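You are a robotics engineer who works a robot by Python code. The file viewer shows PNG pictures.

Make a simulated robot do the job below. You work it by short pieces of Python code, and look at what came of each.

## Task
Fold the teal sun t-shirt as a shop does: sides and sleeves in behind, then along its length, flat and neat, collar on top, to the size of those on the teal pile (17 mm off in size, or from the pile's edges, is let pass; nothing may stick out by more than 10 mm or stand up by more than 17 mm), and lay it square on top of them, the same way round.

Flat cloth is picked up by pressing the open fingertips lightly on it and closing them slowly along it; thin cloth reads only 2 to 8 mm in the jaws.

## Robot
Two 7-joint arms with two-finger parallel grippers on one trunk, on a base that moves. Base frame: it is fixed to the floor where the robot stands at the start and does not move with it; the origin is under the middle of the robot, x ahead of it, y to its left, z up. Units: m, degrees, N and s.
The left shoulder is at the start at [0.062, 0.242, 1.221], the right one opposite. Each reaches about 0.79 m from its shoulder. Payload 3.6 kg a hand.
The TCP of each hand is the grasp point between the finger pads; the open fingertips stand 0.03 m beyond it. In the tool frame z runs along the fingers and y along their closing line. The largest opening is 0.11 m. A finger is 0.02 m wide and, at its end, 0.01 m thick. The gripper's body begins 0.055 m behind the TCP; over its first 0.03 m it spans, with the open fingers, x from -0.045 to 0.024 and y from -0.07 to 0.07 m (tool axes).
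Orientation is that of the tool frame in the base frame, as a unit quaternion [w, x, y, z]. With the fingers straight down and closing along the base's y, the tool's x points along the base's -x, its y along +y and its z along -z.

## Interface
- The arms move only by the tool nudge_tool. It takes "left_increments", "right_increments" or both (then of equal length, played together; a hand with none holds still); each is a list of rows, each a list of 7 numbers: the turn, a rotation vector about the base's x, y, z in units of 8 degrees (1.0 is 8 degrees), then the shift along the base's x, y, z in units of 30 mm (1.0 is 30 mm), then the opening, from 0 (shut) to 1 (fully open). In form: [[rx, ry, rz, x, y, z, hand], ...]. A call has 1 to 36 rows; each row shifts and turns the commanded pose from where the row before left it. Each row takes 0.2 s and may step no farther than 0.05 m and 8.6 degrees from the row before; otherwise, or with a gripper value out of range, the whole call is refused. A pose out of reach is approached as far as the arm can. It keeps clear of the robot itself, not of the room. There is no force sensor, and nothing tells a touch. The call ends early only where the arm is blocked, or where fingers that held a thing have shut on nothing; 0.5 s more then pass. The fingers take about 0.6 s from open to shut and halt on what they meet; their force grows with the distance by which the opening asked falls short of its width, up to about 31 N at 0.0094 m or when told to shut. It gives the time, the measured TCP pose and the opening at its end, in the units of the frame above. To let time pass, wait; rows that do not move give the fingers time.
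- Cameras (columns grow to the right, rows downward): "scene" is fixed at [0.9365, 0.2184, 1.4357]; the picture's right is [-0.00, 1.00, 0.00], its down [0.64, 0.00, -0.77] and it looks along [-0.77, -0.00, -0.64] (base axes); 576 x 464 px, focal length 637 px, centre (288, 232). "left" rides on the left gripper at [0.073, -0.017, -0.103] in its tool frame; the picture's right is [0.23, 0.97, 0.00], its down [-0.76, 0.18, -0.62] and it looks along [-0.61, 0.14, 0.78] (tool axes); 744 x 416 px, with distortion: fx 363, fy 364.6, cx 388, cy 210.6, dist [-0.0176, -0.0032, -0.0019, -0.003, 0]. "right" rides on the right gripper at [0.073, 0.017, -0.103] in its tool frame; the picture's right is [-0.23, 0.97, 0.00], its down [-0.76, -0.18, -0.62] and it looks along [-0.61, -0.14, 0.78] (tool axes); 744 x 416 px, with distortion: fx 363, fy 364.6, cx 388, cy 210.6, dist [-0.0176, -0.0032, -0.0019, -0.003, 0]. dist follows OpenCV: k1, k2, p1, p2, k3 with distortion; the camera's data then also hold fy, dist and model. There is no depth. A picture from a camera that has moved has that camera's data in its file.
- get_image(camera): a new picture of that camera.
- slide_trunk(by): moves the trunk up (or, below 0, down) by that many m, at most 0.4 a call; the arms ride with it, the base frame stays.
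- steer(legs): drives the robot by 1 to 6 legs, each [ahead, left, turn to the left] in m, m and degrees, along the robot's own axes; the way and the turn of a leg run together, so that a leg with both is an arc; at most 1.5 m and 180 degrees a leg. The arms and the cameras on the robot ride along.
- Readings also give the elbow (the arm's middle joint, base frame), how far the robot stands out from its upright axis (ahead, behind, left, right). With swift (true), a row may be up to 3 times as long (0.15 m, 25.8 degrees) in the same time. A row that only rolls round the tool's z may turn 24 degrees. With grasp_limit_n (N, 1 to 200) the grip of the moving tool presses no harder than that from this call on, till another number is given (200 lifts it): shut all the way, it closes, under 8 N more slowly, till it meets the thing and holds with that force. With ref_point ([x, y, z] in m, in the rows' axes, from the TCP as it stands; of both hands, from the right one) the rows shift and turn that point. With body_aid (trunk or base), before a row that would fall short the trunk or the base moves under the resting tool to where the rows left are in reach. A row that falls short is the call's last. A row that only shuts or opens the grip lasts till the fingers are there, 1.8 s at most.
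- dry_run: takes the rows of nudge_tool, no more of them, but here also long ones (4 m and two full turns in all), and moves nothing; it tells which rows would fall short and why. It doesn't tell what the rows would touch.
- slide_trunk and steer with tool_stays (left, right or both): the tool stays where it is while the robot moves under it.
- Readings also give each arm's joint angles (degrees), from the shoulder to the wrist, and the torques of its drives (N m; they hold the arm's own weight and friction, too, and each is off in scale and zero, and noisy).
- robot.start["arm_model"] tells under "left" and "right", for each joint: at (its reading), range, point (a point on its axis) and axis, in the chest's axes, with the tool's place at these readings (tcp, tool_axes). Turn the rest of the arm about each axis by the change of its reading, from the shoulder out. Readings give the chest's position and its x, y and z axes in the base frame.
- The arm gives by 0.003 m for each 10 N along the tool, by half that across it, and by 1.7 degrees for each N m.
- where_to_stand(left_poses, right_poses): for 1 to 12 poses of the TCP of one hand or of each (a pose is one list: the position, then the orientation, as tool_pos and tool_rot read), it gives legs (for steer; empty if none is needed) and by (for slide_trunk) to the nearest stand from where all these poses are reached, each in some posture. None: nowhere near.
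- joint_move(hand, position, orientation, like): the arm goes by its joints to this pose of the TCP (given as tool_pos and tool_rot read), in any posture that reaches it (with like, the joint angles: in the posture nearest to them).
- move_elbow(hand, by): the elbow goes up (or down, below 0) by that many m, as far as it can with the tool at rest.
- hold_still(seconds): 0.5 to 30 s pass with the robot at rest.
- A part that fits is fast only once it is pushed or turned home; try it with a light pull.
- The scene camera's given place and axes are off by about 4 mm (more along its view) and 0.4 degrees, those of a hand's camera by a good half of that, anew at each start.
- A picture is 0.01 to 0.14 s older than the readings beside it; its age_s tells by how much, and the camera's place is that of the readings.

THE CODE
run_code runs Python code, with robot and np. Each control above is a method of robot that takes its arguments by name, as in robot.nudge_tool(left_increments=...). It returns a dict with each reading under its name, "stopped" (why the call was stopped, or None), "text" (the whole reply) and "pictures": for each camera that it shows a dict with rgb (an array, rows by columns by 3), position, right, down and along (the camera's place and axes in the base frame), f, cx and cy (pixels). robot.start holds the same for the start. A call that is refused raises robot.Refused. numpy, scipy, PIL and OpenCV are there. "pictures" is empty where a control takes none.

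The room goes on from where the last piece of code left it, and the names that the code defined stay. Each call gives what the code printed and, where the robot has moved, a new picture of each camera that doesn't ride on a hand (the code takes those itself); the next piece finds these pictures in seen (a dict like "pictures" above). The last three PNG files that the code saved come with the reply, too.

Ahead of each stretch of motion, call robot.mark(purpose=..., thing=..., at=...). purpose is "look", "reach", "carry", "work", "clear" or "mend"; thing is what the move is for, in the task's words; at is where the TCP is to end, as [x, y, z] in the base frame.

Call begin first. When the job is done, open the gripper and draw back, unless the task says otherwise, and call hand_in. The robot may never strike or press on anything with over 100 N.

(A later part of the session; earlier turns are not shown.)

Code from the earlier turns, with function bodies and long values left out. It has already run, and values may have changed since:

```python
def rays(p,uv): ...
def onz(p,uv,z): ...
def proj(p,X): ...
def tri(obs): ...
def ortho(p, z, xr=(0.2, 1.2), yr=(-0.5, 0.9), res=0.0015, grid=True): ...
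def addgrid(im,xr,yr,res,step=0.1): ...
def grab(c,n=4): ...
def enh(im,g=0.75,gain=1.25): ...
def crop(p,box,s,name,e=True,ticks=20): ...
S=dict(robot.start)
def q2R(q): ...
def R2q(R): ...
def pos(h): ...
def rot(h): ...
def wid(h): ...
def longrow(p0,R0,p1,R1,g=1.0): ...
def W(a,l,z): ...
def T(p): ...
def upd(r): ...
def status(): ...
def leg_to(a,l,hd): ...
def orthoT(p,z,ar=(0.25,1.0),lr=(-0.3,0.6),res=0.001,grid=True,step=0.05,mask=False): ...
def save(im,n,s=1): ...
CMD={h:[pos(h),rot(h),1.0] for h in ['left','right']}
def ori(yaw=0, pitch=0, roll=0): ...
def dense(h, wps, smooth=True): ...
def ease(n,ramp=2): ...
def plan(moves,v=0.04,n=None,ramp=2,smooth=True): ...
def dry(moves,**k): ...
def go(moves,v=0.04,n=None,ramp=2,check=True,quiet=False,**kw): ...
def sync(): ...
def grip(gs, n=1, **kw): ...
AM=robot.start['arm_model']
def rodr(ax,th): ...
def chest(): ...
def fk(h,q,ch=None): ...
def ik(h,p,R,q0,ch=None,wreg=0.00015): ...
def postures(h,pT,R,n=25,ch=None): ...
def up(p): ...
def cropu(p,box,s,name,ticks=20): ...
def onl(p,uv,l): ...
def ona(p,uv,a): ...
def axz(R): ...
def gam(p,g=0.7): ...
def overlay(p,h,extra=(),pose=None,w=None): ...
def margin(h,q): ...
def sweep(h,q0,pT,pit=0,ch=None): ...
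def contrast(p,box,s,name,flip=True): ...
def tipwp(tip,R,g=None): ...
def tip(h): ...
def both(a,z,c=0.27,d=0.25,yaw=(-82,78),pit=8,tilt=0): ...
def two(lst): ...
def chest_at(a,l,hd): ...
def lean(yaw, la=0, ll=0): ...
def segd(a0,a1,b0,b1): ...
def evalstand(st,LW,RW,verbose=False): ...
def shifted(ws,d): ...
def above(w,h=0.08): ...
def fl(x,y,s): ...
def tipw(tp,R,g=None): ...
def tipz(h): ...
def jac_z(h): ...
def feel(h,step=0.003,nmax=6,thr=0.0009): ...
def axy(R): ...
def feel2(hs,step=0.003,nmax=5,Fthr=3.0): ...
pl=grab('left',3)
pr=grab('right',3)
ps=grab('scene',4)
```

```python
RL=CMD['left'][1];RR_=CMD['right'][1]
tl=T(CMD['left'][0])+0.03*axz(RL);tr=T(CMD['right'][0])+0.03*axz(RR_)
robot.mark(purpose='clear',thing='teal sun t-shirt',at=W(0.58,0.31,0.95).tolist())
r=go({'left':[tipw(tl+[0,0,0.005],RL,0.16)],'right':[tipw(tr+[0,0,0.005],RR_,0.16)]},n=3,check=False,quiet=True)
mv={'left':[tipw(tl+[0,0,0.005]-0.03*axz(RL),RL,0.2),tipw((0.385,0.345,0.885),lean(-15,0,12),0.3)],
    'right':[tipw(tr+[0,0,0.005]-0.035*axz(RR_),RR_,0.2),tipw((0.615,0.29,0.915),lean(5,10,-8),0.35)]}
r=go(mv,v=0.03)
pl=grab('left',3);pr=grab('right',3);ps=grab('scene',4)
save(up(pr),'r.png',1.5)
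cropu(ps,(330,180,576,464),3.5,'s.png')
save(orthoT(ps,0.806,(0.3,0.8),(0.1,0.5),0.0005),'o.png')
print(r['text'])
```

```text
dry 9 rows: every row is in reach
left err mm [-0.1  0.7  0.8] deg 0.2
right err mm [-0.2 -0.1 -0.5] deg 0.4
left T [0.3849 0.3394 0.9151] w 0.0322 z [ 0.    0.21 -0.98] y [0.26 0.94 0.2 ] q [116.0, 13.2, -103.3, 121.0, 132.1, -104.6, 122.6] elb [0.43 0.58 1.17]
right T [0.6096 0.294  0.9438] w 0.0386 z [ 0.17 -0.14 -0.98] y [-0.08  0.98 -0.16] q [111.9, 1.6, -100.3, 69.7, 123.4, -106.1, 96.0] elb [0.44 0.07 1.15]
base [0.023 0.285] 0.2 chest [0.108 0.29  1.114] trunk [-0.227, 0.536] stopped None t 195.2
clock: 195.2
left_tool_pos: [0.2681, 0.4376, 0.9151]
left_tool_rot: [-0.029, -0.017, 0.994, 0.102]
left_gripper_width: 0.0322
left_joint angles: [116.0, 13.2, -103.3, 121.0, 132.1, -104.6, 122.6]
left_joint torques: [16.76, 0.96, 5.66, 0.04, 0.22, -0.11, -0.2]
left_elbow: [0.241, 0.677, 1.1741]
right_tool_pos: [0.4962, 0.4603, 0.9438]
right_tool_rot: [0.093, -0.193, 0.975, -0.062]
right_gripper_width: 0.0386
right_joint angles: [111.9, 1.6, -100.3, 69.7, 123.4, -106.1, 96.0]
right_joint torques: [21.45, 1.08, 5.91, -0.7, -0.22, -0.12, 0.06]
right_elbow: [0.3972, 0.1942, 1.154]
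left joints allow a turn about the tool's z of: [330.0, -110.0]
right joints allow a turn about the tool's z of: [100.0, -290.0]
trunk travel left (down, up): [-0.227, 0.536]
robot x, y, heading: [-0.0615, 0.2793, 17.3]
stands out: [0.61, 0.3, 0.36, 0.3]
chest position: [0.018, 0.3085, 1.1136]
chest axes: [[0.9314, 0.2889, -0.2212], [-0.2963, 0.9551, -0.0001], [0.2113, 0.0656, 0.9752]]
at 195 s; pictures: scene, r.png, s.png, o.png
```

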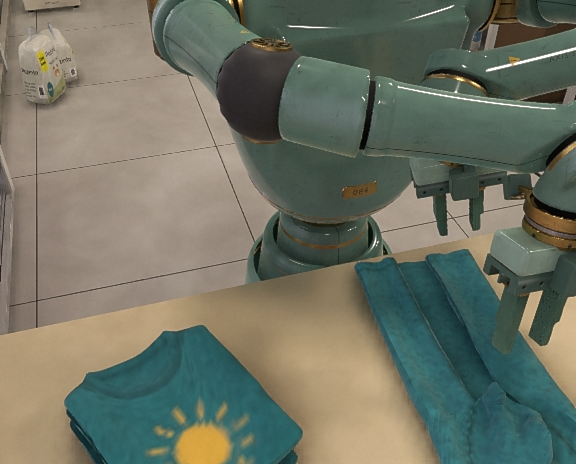

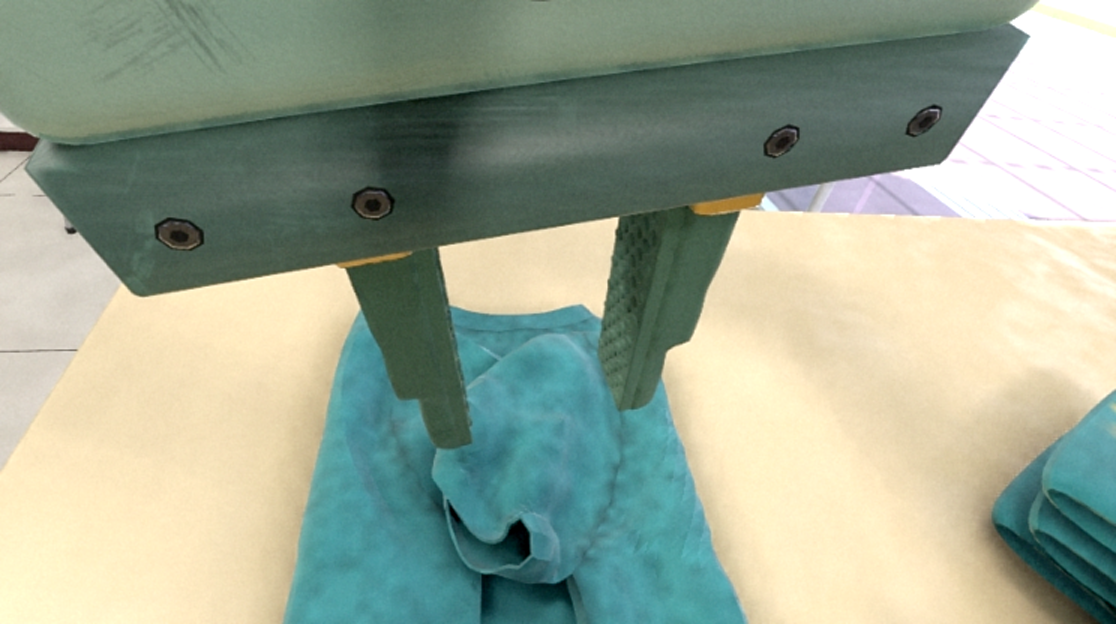

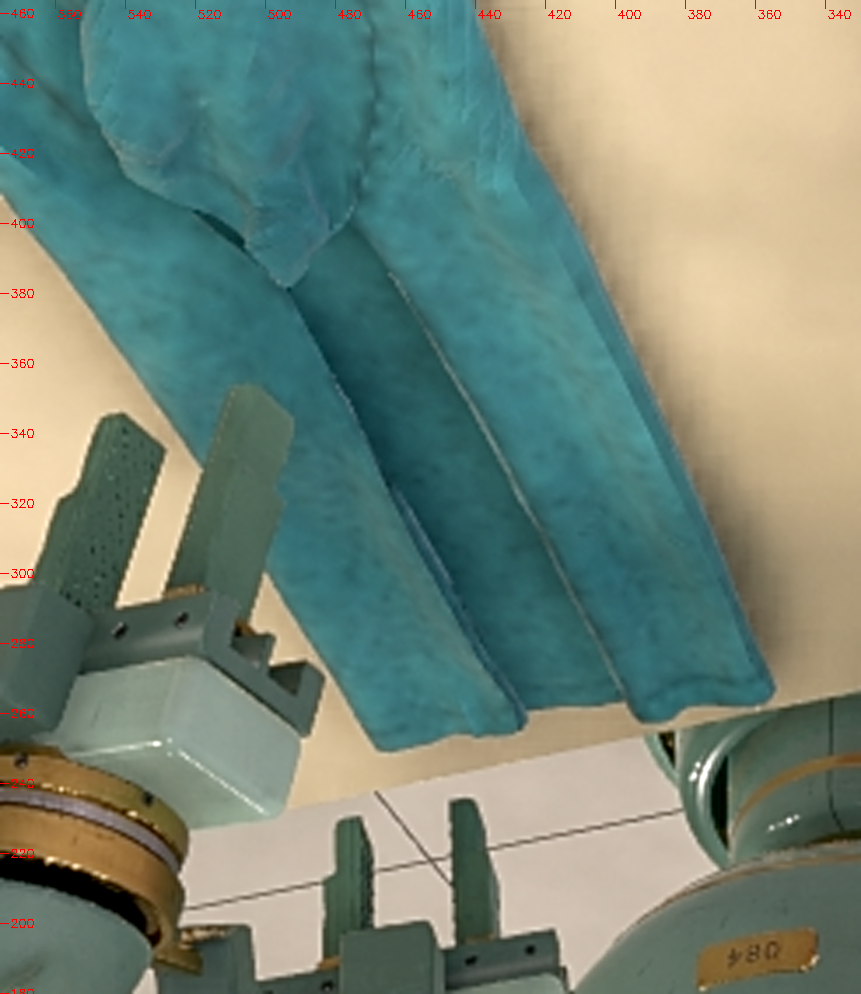

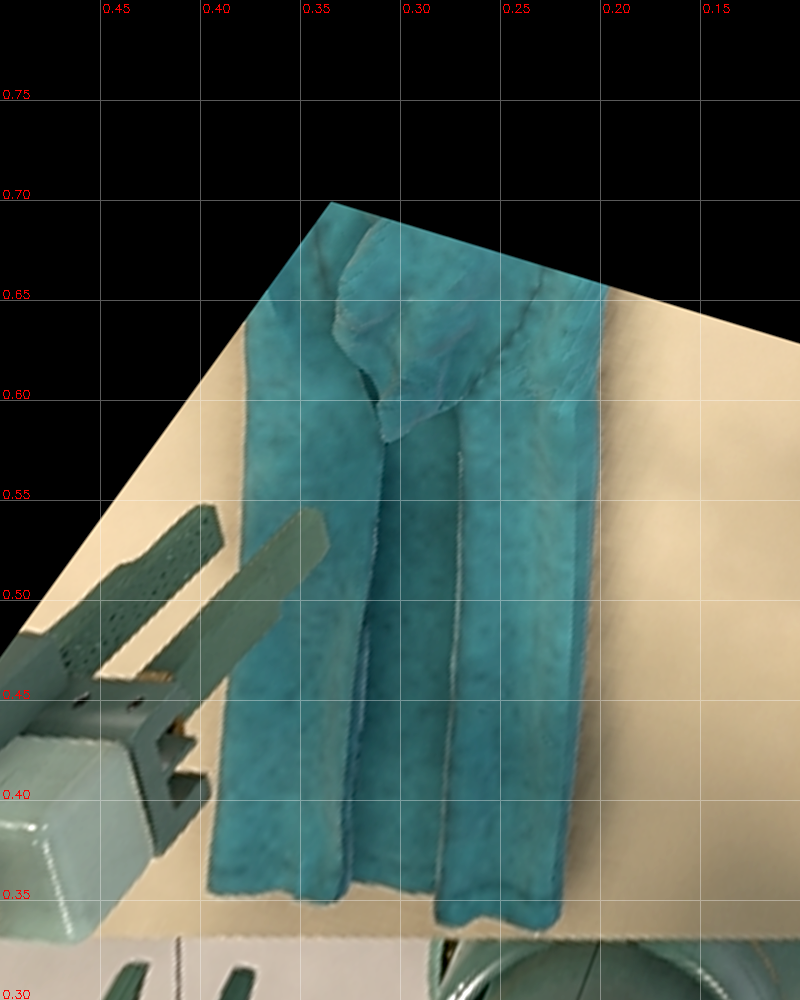

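```python
pr=grab('right',6);pl=grab('left',6)
cropu(pr,(250,0,560,240),3.5,'r.png')
save(up(pl),'l.png',1.5)
save(orthoT(pr,0.812,(0.55,0.82),(0.14,0.42),0.0003),'o.png')
pr_a=pr;ps_a=ps;pl_a=pl
```

```text
at 195 s; pictures: r.png, l.png, o.png
```

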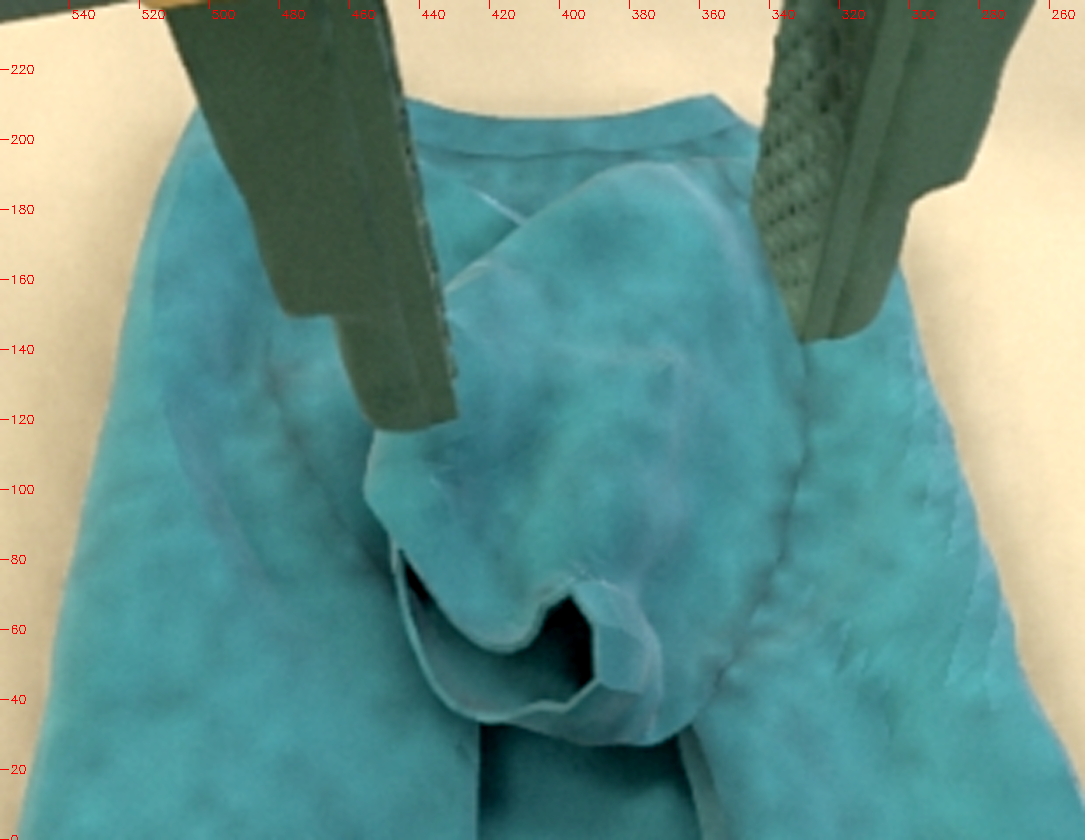

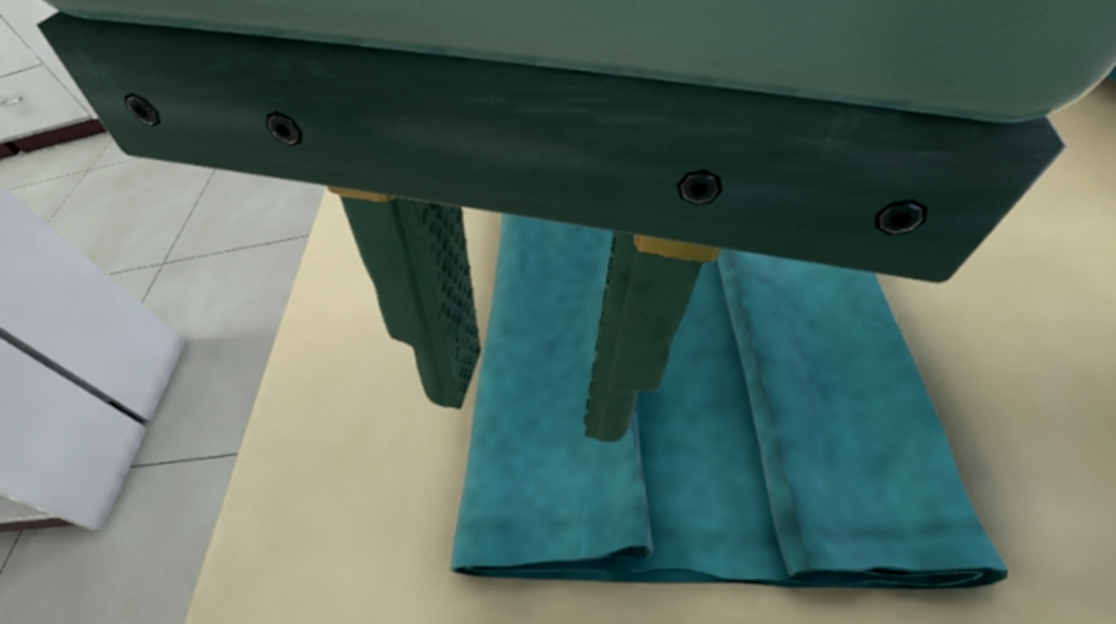

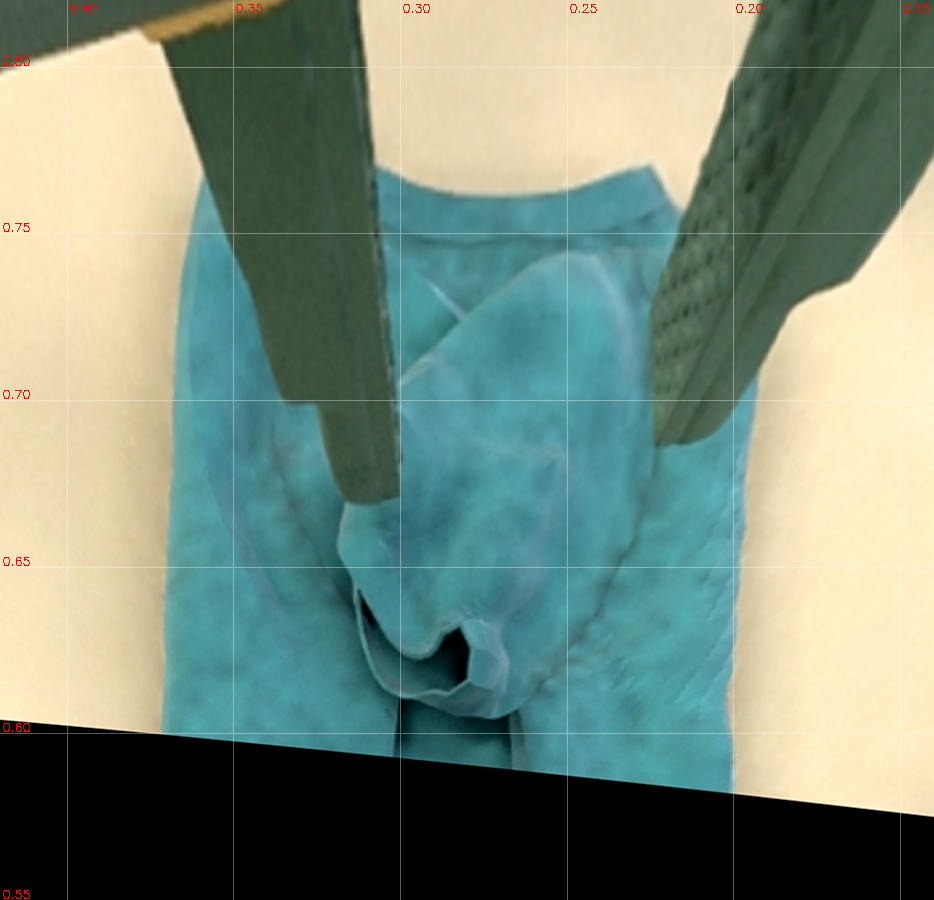

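```python
for a,b in [((397,73),(494,382)),((455,100),(543,420)),((364,32),(475,401))]:
    X,e=tri([(pr_a,np.array(a,float)),(ps_a,np.array(b,float))]);print(T(X).round(4),e)
print(robot.start['text'][:1500])
```

```text
[0.6099 0.2848 0.8516] [array([-8.7, -5.4]), array([4.9, 0.7])]
[0.6507 0.3201 0.823 ] [array([2.4, 1.5]), array([-1.8, -0. ])]
[0.6043 0.2665 0.817 ] [array([-1.4, -1. ]), array([0.8, 0.2])]
clock: 0.0
left_tool_pos: [0.3416, 0.359, 1.1648]
left_tool_rot: [-0.003, 0.003, 1.0, -0.001]
left_gripper_width: 0.1099
left_joint angles: [156.2, 76.7, -127.7, 124.4, 155.9, -125.2, 89.1]
left_joint torques: [9.05, -6.8, 5.25, -1.65, 0.07, -0.04, -0.11]
left_elbow: [0.125, 0.54, 1.2931]
right_tool_pos: [0.287, 0.0271, 1.1112]
right_tool_rot: [-0.001, 0.001, 1.0, -0.004]
right_gripper_width: 0.1099
right_joint angles: [113.3, 7.1, -87.6, 117.8, -106.1, 104.8, -102.4]
right_joint torques: [15.1, 1.26, 6.21, -1.51, 0.11, -0.04, 0.02]
right_elbow: [0.362, -0.2509, 1.3121]
trunk travel left (down, up): [-0.337, 0.427]
robot x, y, heading: [0.0014, -0.0033, -0.2]
stands out: [0.43, 0.28, 0.61, 0.31]
chest position: [0.0424, 0.0003, 1.2232]
chest axes: [[0.9931, 0.0, -0.117], [0.0, 1.0, -0.0002], [0.117, 0.0002, 0.9931]]
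at 195 s; pictures: none, as the robot has not moved
```

```python
crop(ps_a,(200,0,480,300),3.2,'s.png')
for uv in [(360,190),(321,225),(320,262)]:
    print(uv,T(onl(ps_a,np.array(uv,float),0.290)[0]).round(3))
print(AM['left']['range'],AM['right']['range'])
print(T(fk('left',S['left_joint angles'])[2]).round(3))
print(T(fk('right',S['right_joint angles'])[2]).round(3))
```

```text
(360, 190) [0.266 0.222 0.821]
(321, 225) [0.101 0.272 0.612]
(320, 262) [0.104 0.271 0.513]
[[-66.0, 170.0], [-23.0, 147.0], [-147.0, 147.0], [2.0, 144.0], [-164.0, 164.0], [-164.0, 164.0], [-172.0, 172.0]] [[-66.0, 170.0], [-23.0, 147.0], [-147.0, 147.0], [2.0, 144.0], [-164.0, 164.0], [-164.0, 164.0], [-172.0, 172.0]]
[[0.127 0.463 1.11 ]
 [0.126 0.531 1.11 ]
 [0.215 0.553 1.131]
 [0.43  0.575 1.174]
 [0.434 0.481 1.153]
 [0.384 0.299 1.101]
 [0.384 0.311 1.048]]
[[0.127 0.116 1.109]
 [0.128 0.048 1.11 ]
 [0.22  0.045 1.124]
 [0.437 0.068 1.154]
 [0.5   0.142 1.15 ]
 [0.576 0.321 1.13 ]
 [0.586 0.313 1.076]]
at 195 s; pictures: s.png
```

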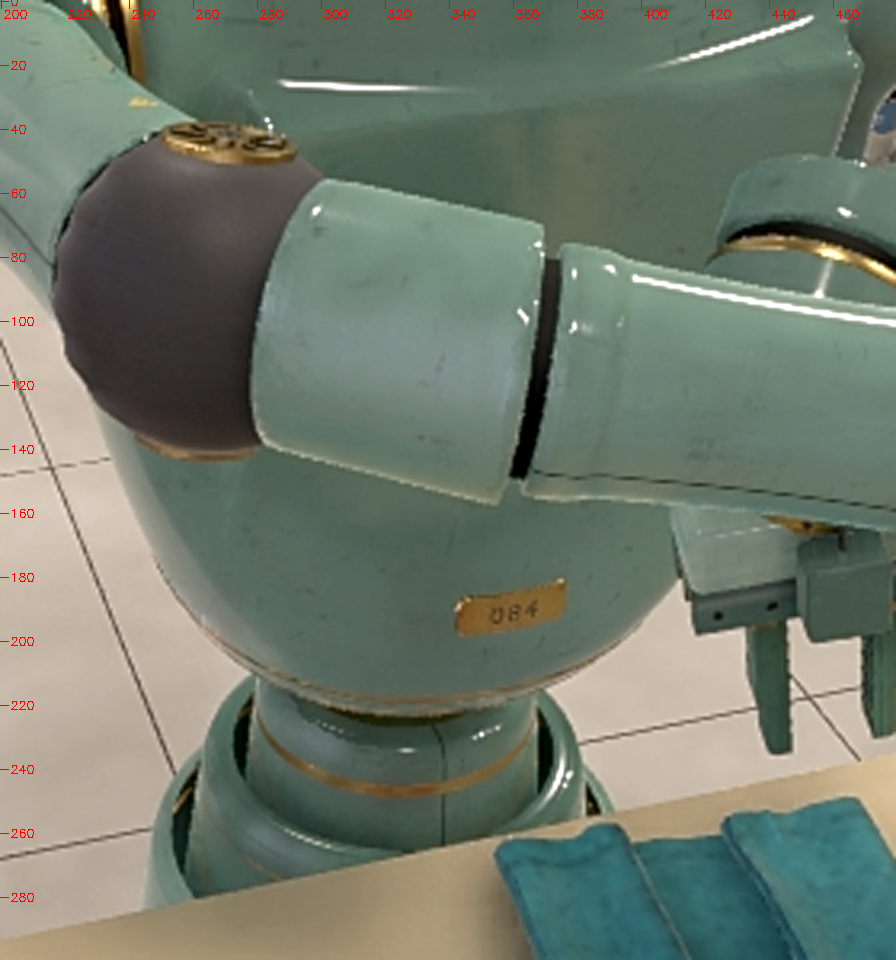

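```python
robot.mark(purpose='mend',thing='teal sun t-shirt, right sleeve',at=W(0.665,0.308,0.885).tolist())
mv={'right':[tipw((0.60,0.20,0.915),lean(45,4,0),0.38),tipw((0.585,0.13,0.895),lean(75,0,8),0.38),tipw((0.58,0.12,0.885),lean(80,0,10),0.38)],
    'left':[tipw((0.46,0.35,0.895),lean(-17,2,4),0.33),tipw((0.60,0.325,0.89),lean(-20,6,-4),0.36),tipw((0.667,0.306,0.862),lean(-20,7,-4),0.36)]}
print(dry(mv,v=0.045))
print(evalstand((0.023,0.285,0.2),mv['left'],mv['right'],True))
```

```text
dry 13 rows: every row is in reach
True
left [ 114.   21. -101.  113.  126. -101.  104.] 0.0 [[0.42, 0.62, 1.16], [0.45, 0.33, 1.11]]
right [ 101.   22.  -83.   85.  123. -115.   56.] 0.0 [[0.43, -0.04, 1.11], [0.58, 0.2, 1.13]]
left [106.  16. -94.  83. 119. -97.  76.] 0.0 [[0.43, 0.59, 1.12], [0.58, 0.34, 1.11]]
right [  91.   36.  -72.   91.  124. -116.   18.] 0.0 [[0.39, -0.11, 1.06], [0.58, 0.1, 1.11]]
left [101.   5. -93.  57. 116. -94.  60.] 0.0 [[0.44, 0.53, 1.1], [0.64, 0.32, 1.08]]
right [  87.   38.  -69.   93.  123. -115.   11.] 0.0 [[0.38, -0.12, 1.05], [0.58, 0.08, 1.1]]
(np.float64(0.0), np.float64(0.19), 28)
at 195 s; pictures: scene
```

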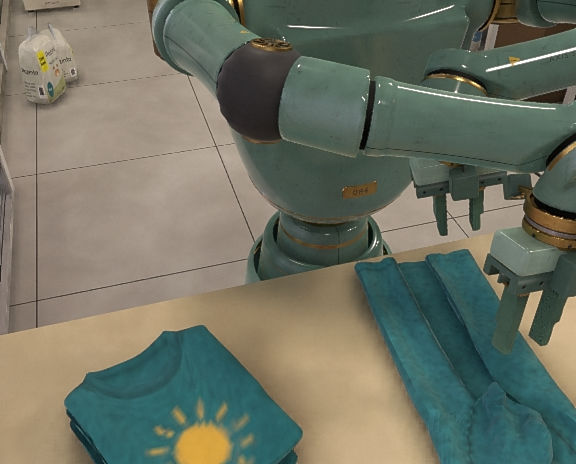

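```python
robot.mark(purpose='mend',thing='teal sun t-shirt, right sleeve',at=W(0.663,0.308,0.892).tolist())
r=go(mv,v=0.045)
pl=grab('left',4);pr=grab('right',4);ps=grab('scene',4)
save(up(pl),'l.png',1.5)
save(up(pr),'r.png',1.5)
cropu(ps,(400,280,576,464),5,'s.png')
```

```text
dry 13 rows: every row is in reach
right err mm [-0.6  0.7 -0.6] deg 0.3
left err mm [-0.1  1.   0.3] deg 0.4
left T [0.6633 0.309  0.892 ] w 0.0384 z [ 0.11 -0.07 -0.99] y [ 0.34  0.94 -0.03] q [97.9, 4.9, -86.9, 56.5, 112.3, -98.9, 61.9] elb [0.44 0.53 1.09]
right T [0.5794 0.1154 0.9139] w 0.0416 z [-0.    0.17 -0.99] y [-0.98  0.17  0.03] q [92.6, 39.6, -77.1, 93.8, 123.0, -108.1, 8.0] elb [ 0.38 -0.13  1.07]
base [0.023 0.285] 0.2 chest [0.108 0.289 1.114] trunk [-0.227, 0.536] stopped None t 198.3
at 198 s; pictures: scene, l.png, r.png, s.png
```

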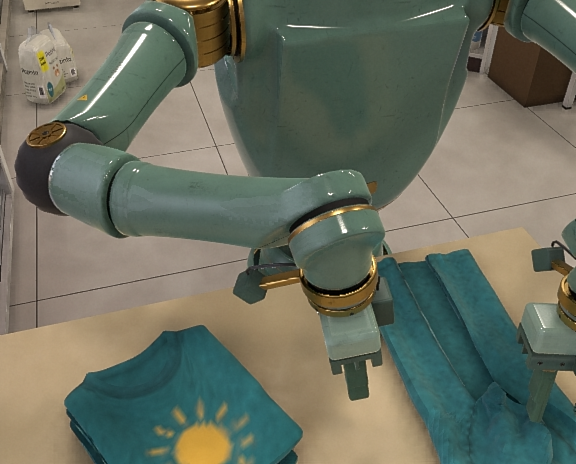

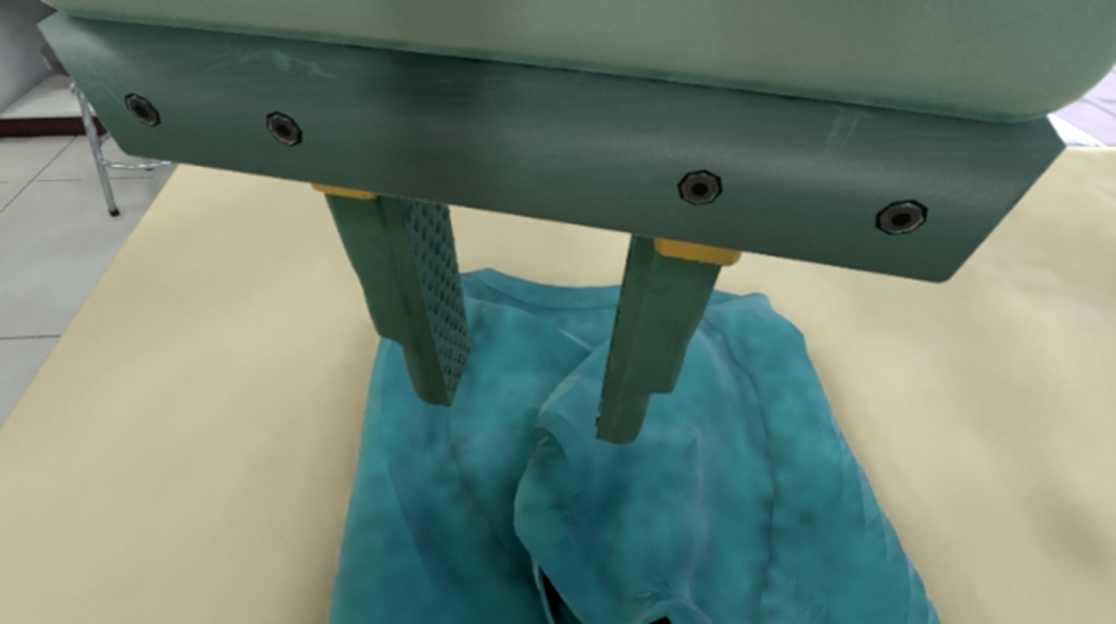

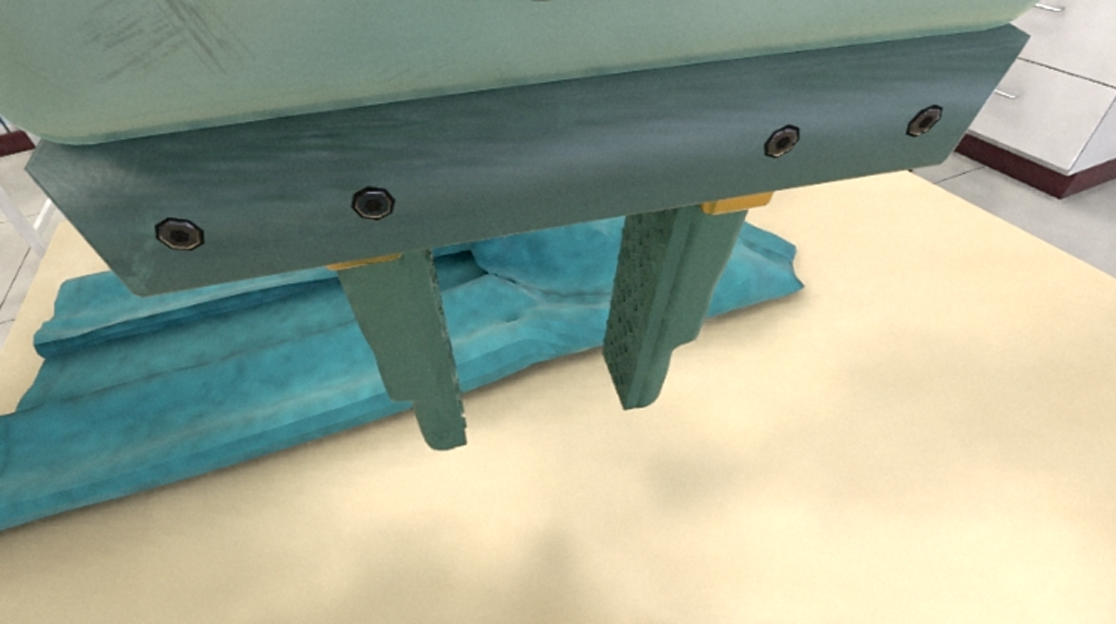

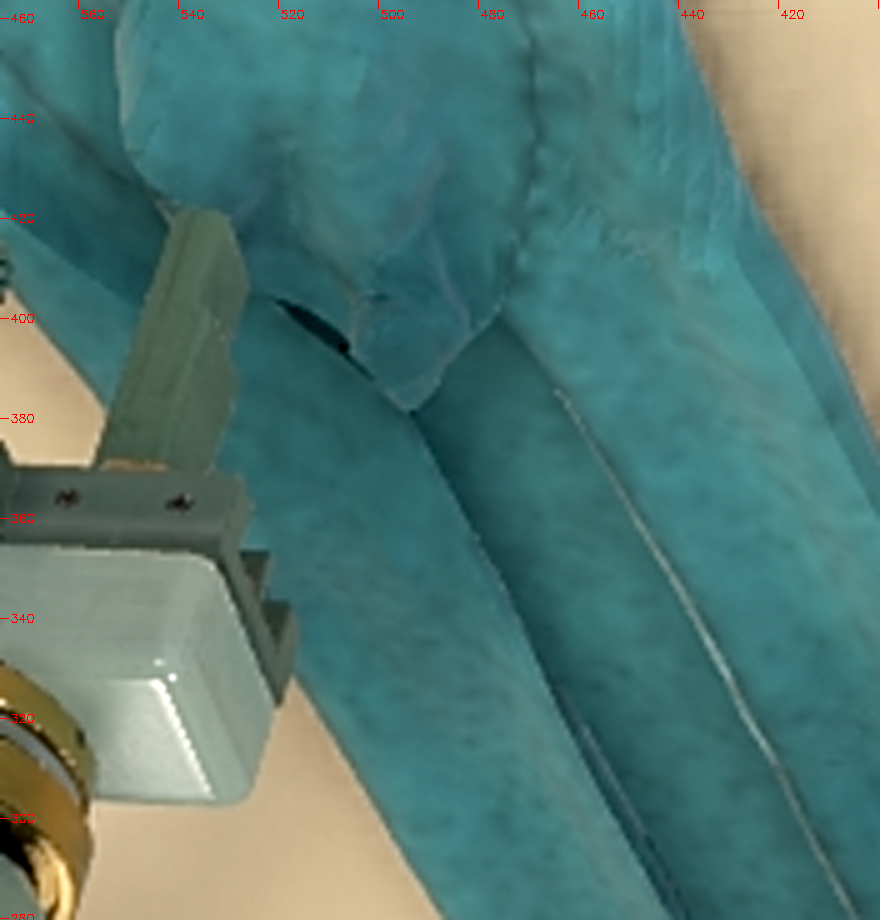

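```python
pl_b=grab('left',8);ps_b=grab('scene',8);pr_b=pr
contrast(pl_b,(230,0,520,250),3.6,'l.png')
save(orthoT(pl_b,0.815,(0.58,0.80),(0.16,0.40),0.00025,step=0.02),'o.png')
contrast(pr_a,(250,0,560,240),3.5,'r.png')
```

```text
at 198 s; pictures: l.png, o.png, r.png
```

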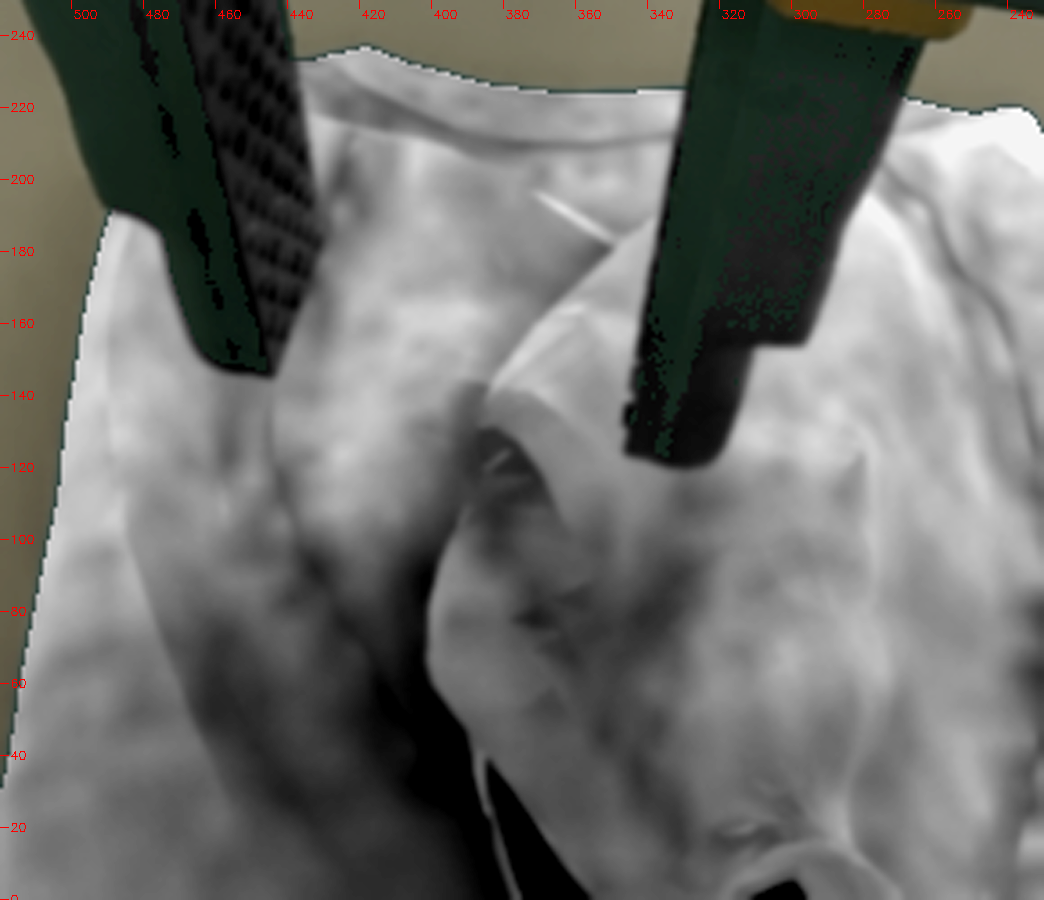

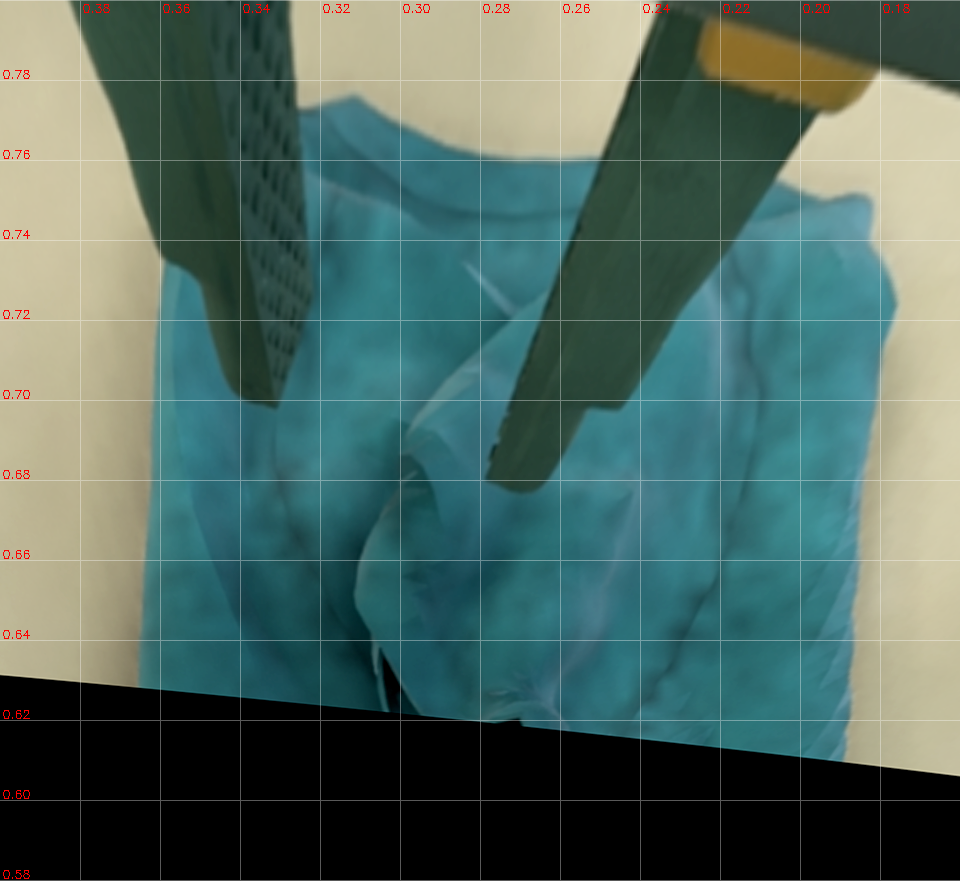

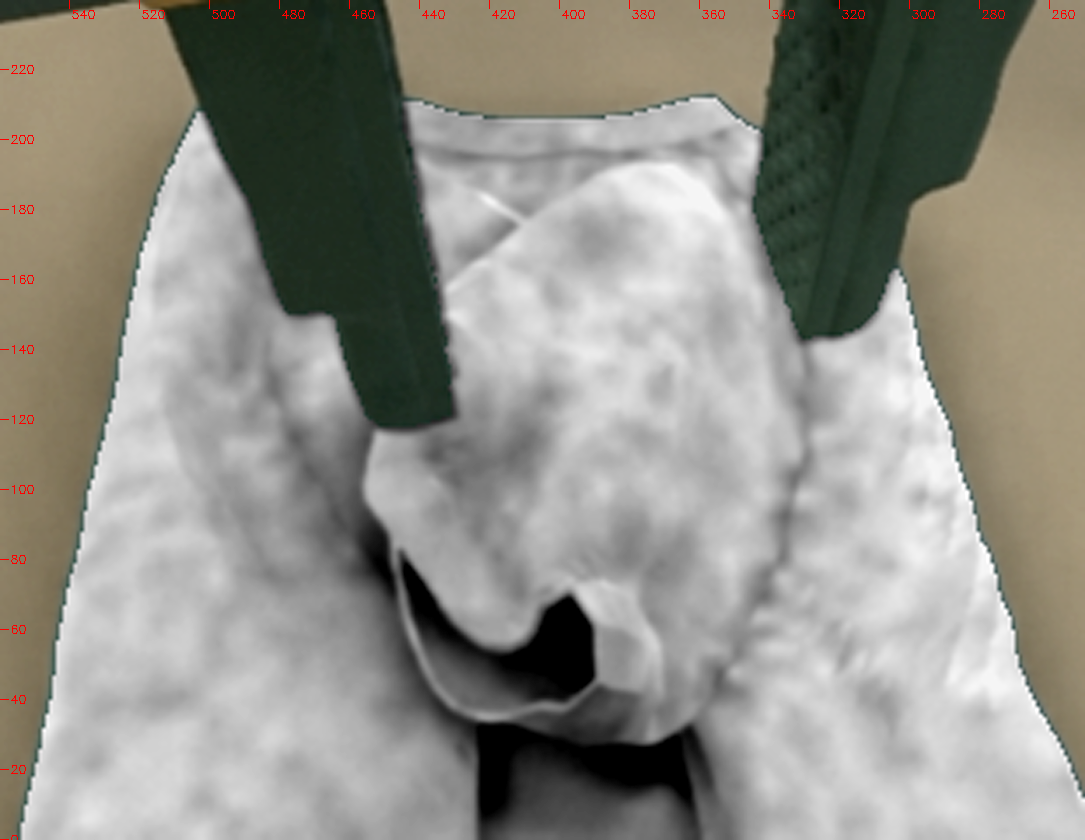

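```python
A=lambda *x:np.array(x,float)
for obs in [[(pl_b,A(401,64)),(pr_a,A(455,100)),(ps_b,A(548,432))],[(pl_b,A(401,64)),(ps_b,A(548,432))],[(pl_b,A(386,40)),(pr_a,A(446,84)),(ps_b,A(541,420))],[(pl_b,A(370,195)),(pr_a,A(423,184))],[(pl_b,A(280,123)),(pr_a,A(366,139))],[(pl_b,A(361,163)),(pr_a,A(420,163))]]:
    X,e=tri(obs);print(T(X).round(4),e)
for z in (0.82,0.83,0.84):
    print(z,[T(x)[:2].round(3) for x in onz(pl_b,A([401,64],[392,105],[385,138],[350,183],[386,40]),z)])
```

```text
[0.6568 0.318  0.8122] [array([14.4,  8.9]), array([-0.8,  0.6]), array([-7.7, -1.4])]
[0.657  0.3176 0.8128] [array([13.5,  9.9]), array([-7.8, -1.4])]
[0.6429 0.3136 0.8183] [array([17.6, 10. ]), array([0.9, 3. ]), array([-10.,  -2.])]
[0.6849 0.2968 0.8647] [array([ 2. , -4.8]), array([-1.5,  3.3])]
[0.6481 0.2662 0.8621] [array([ 1.8, -2.9]), array([-1.3,  1.9])]
[0.6687 0.2957 0.8625] [array([ 3. , -4.7]), array([-2.2,  3.2])]
0.82 [array([0.648, 0.312]), array([0.669, 0.305]), array([0.688, 0.299]), array([0.718, 0.274]), array([0.637, 0.306])]
0.83 [array([0.644, 0.313]), array([0.663, 0.307]), array([0.681, 0.301]), array([0.71 , 0.277]), array([0.634, 0.308])]
0.84 [array([0.64 , 0.313]), array([0.658, 0.308]), array([0.674, 0.302]), array([0.701, 0.28 ]), array([0.63 , 0.309])]
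at 198 s; pictures: none, as the robot has not moved
```

```python
RLp=lean(-20,5,-3)
robot.mark(purpose='mend',thing='teal sun t-shirt, right sleeve',at=W(0.653,0.305,0.846).tolist())
r=go({'left':[tipw((0.657,0.305,0.84),RLp,0.40),tipw((0.6555,0.3035,0.8155),RLp,0.40)]},v=0.012)
pl=grab('left',6);ps=grab('scene',4)
contrast(pl,(230,0,520,250),3.6,'l.png')
cropu(pl,(230,0,520,250),3.6,'l2.png')
cropu(ps,(400,280,576,464),5,'s.png')
```

```text
dry 7 rows: every row is in reach
left err mm [-0.5  0.2  0.5] deg 0.3
left T [0.6524 0.3053 0.8458] w 0.0444 z [ 0.09 -0.06 -0.99] y [ 0.34  0.94 -0.02] q [93.5, 3.8, -88.3, 55.6, 108.9, -96.1, 61.3] elb [0.44 0.52 1.06]
right T [0.5796 0.1155 0.914 ] w 0.0416 z [ 0.    0.17 -0.99] y [-0.98  0.17  0.03] q [92.6, 39.6, -77.1, 93.8, 123.0, -108.1, 8.1] elb [ 0.38 -0.13  1.07]
base [0.023 0.285] 0.2 chest [0.108 0.289 1.114] trunk [-0.227, 0.536] stopped None t 199.9
at 200 s; pictures: scene, l.png, l2.png, s.png
```

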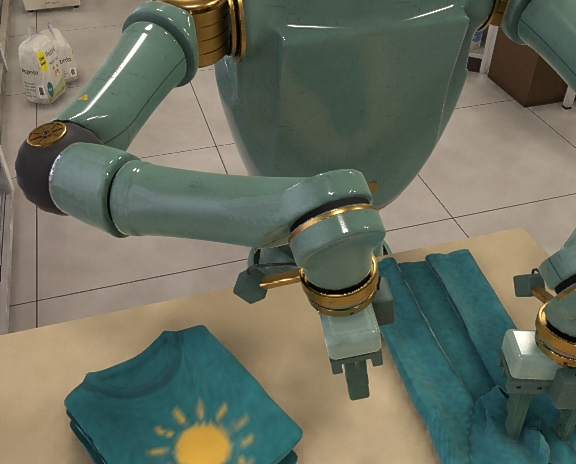

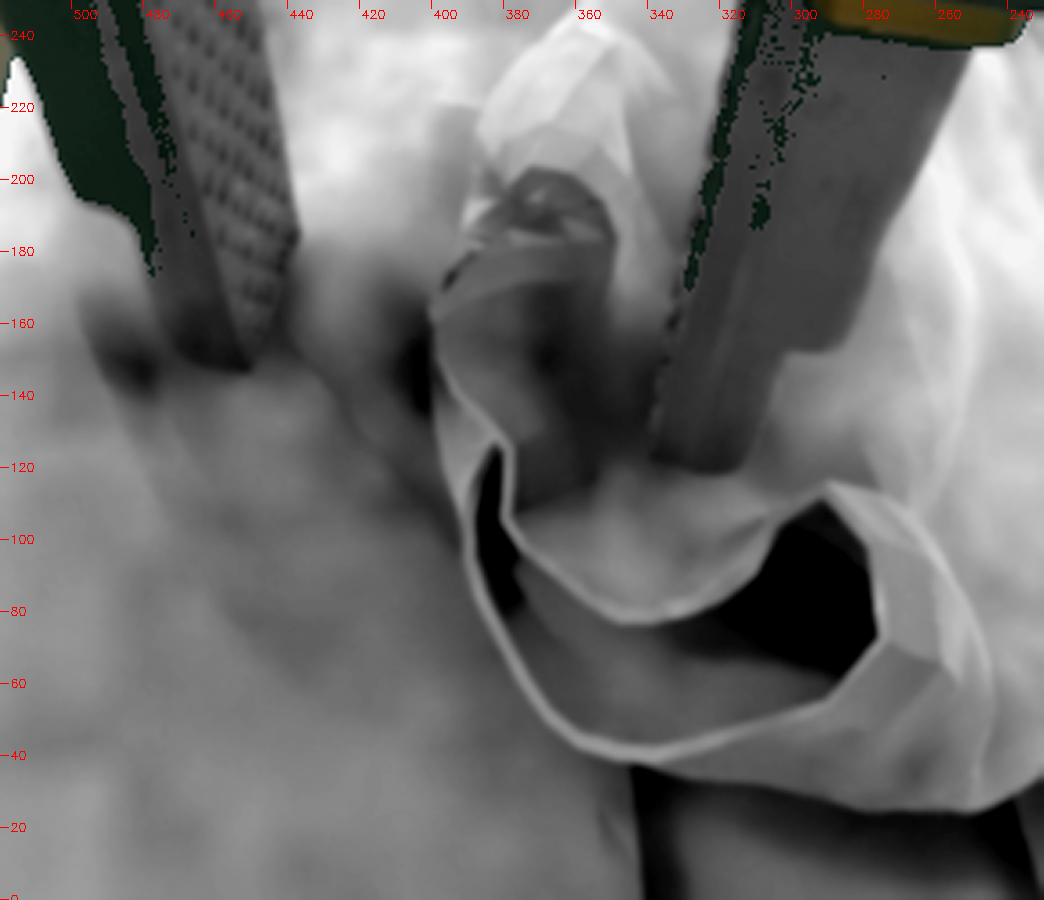

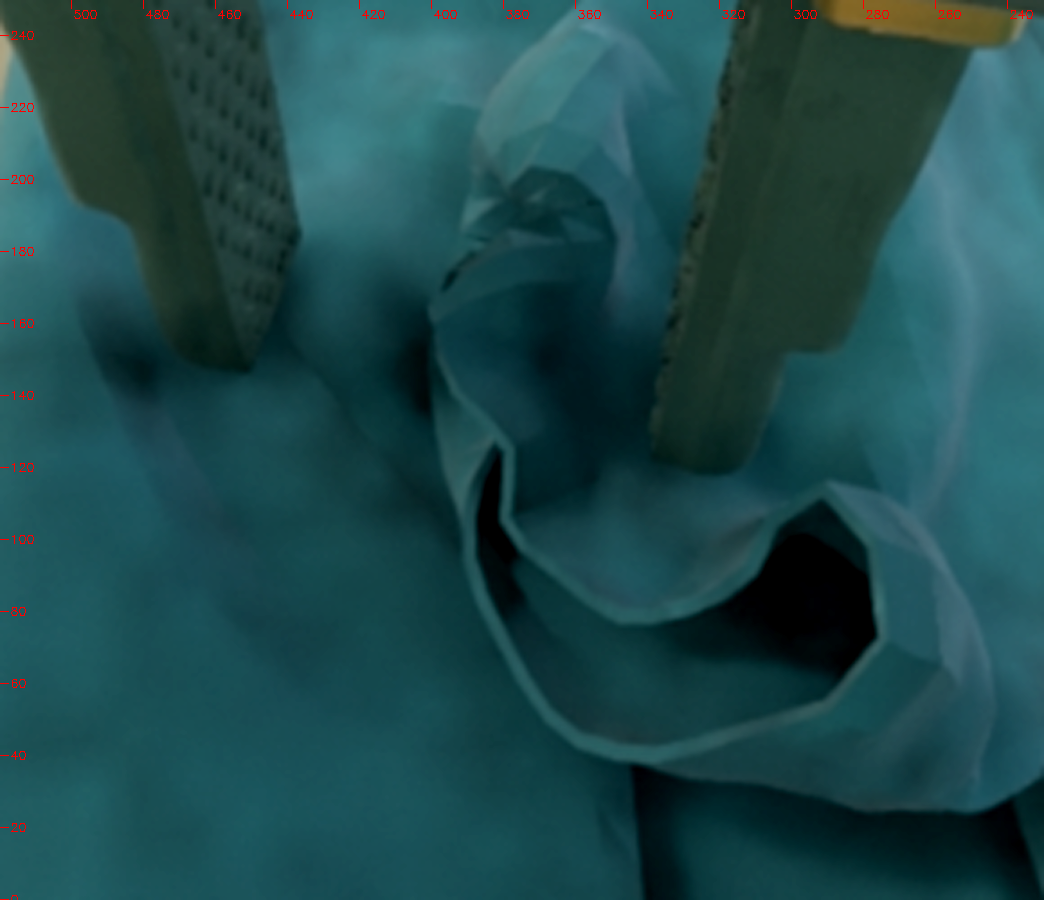

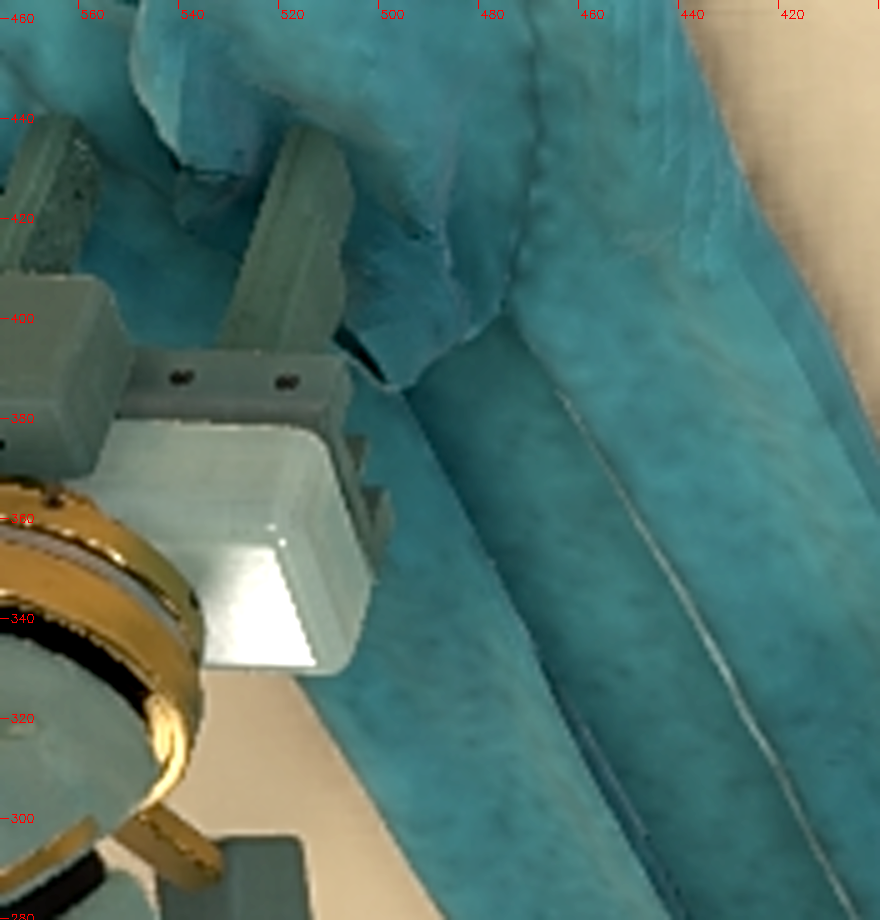

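```python
r=go({'left':[tipw((0.6555,0.3065,0.8175),RLp,0.06)]},n=4,ramp=0,check=False,quiet=True)
grip({'left':0})
pl=grab('left',6);ps=grab('scene',4)
cropu(gam(pl),(230,0,520,250),3.6,'l2.png')
cropu(ps,(400,280,576,464),5,'s.png');status()
```

```text
grip {'left': 0.0032} None
left T [0.6526 0.3079 0.8476] w 0.0032 z [ 0.09 -0.05 -1.  ] y [ 0.34  0.94 -0.02] q [93.8, 4.1, -88.3, 55.9, 109.2, -96.7, 61.6] elb [0.44 0.53 1.06]
right T [0.5795 0.1154 0.914 ] w 0.0416 z [ 0.    0.17 -0.99] y [-0.98  0.17  0.03] q [92.6, 39.6, -77.1, 93.8, 123.0, -108.1, 8.1] elb [ 0.38 -0.13  1.07]
base [0.023 0.285] 0.2 chest [0.108 0.289 1.114] trunk [-0.227, 0.536] stopped None t 202.9
at 203 s; pictures: scene, l2.png, s.png
```

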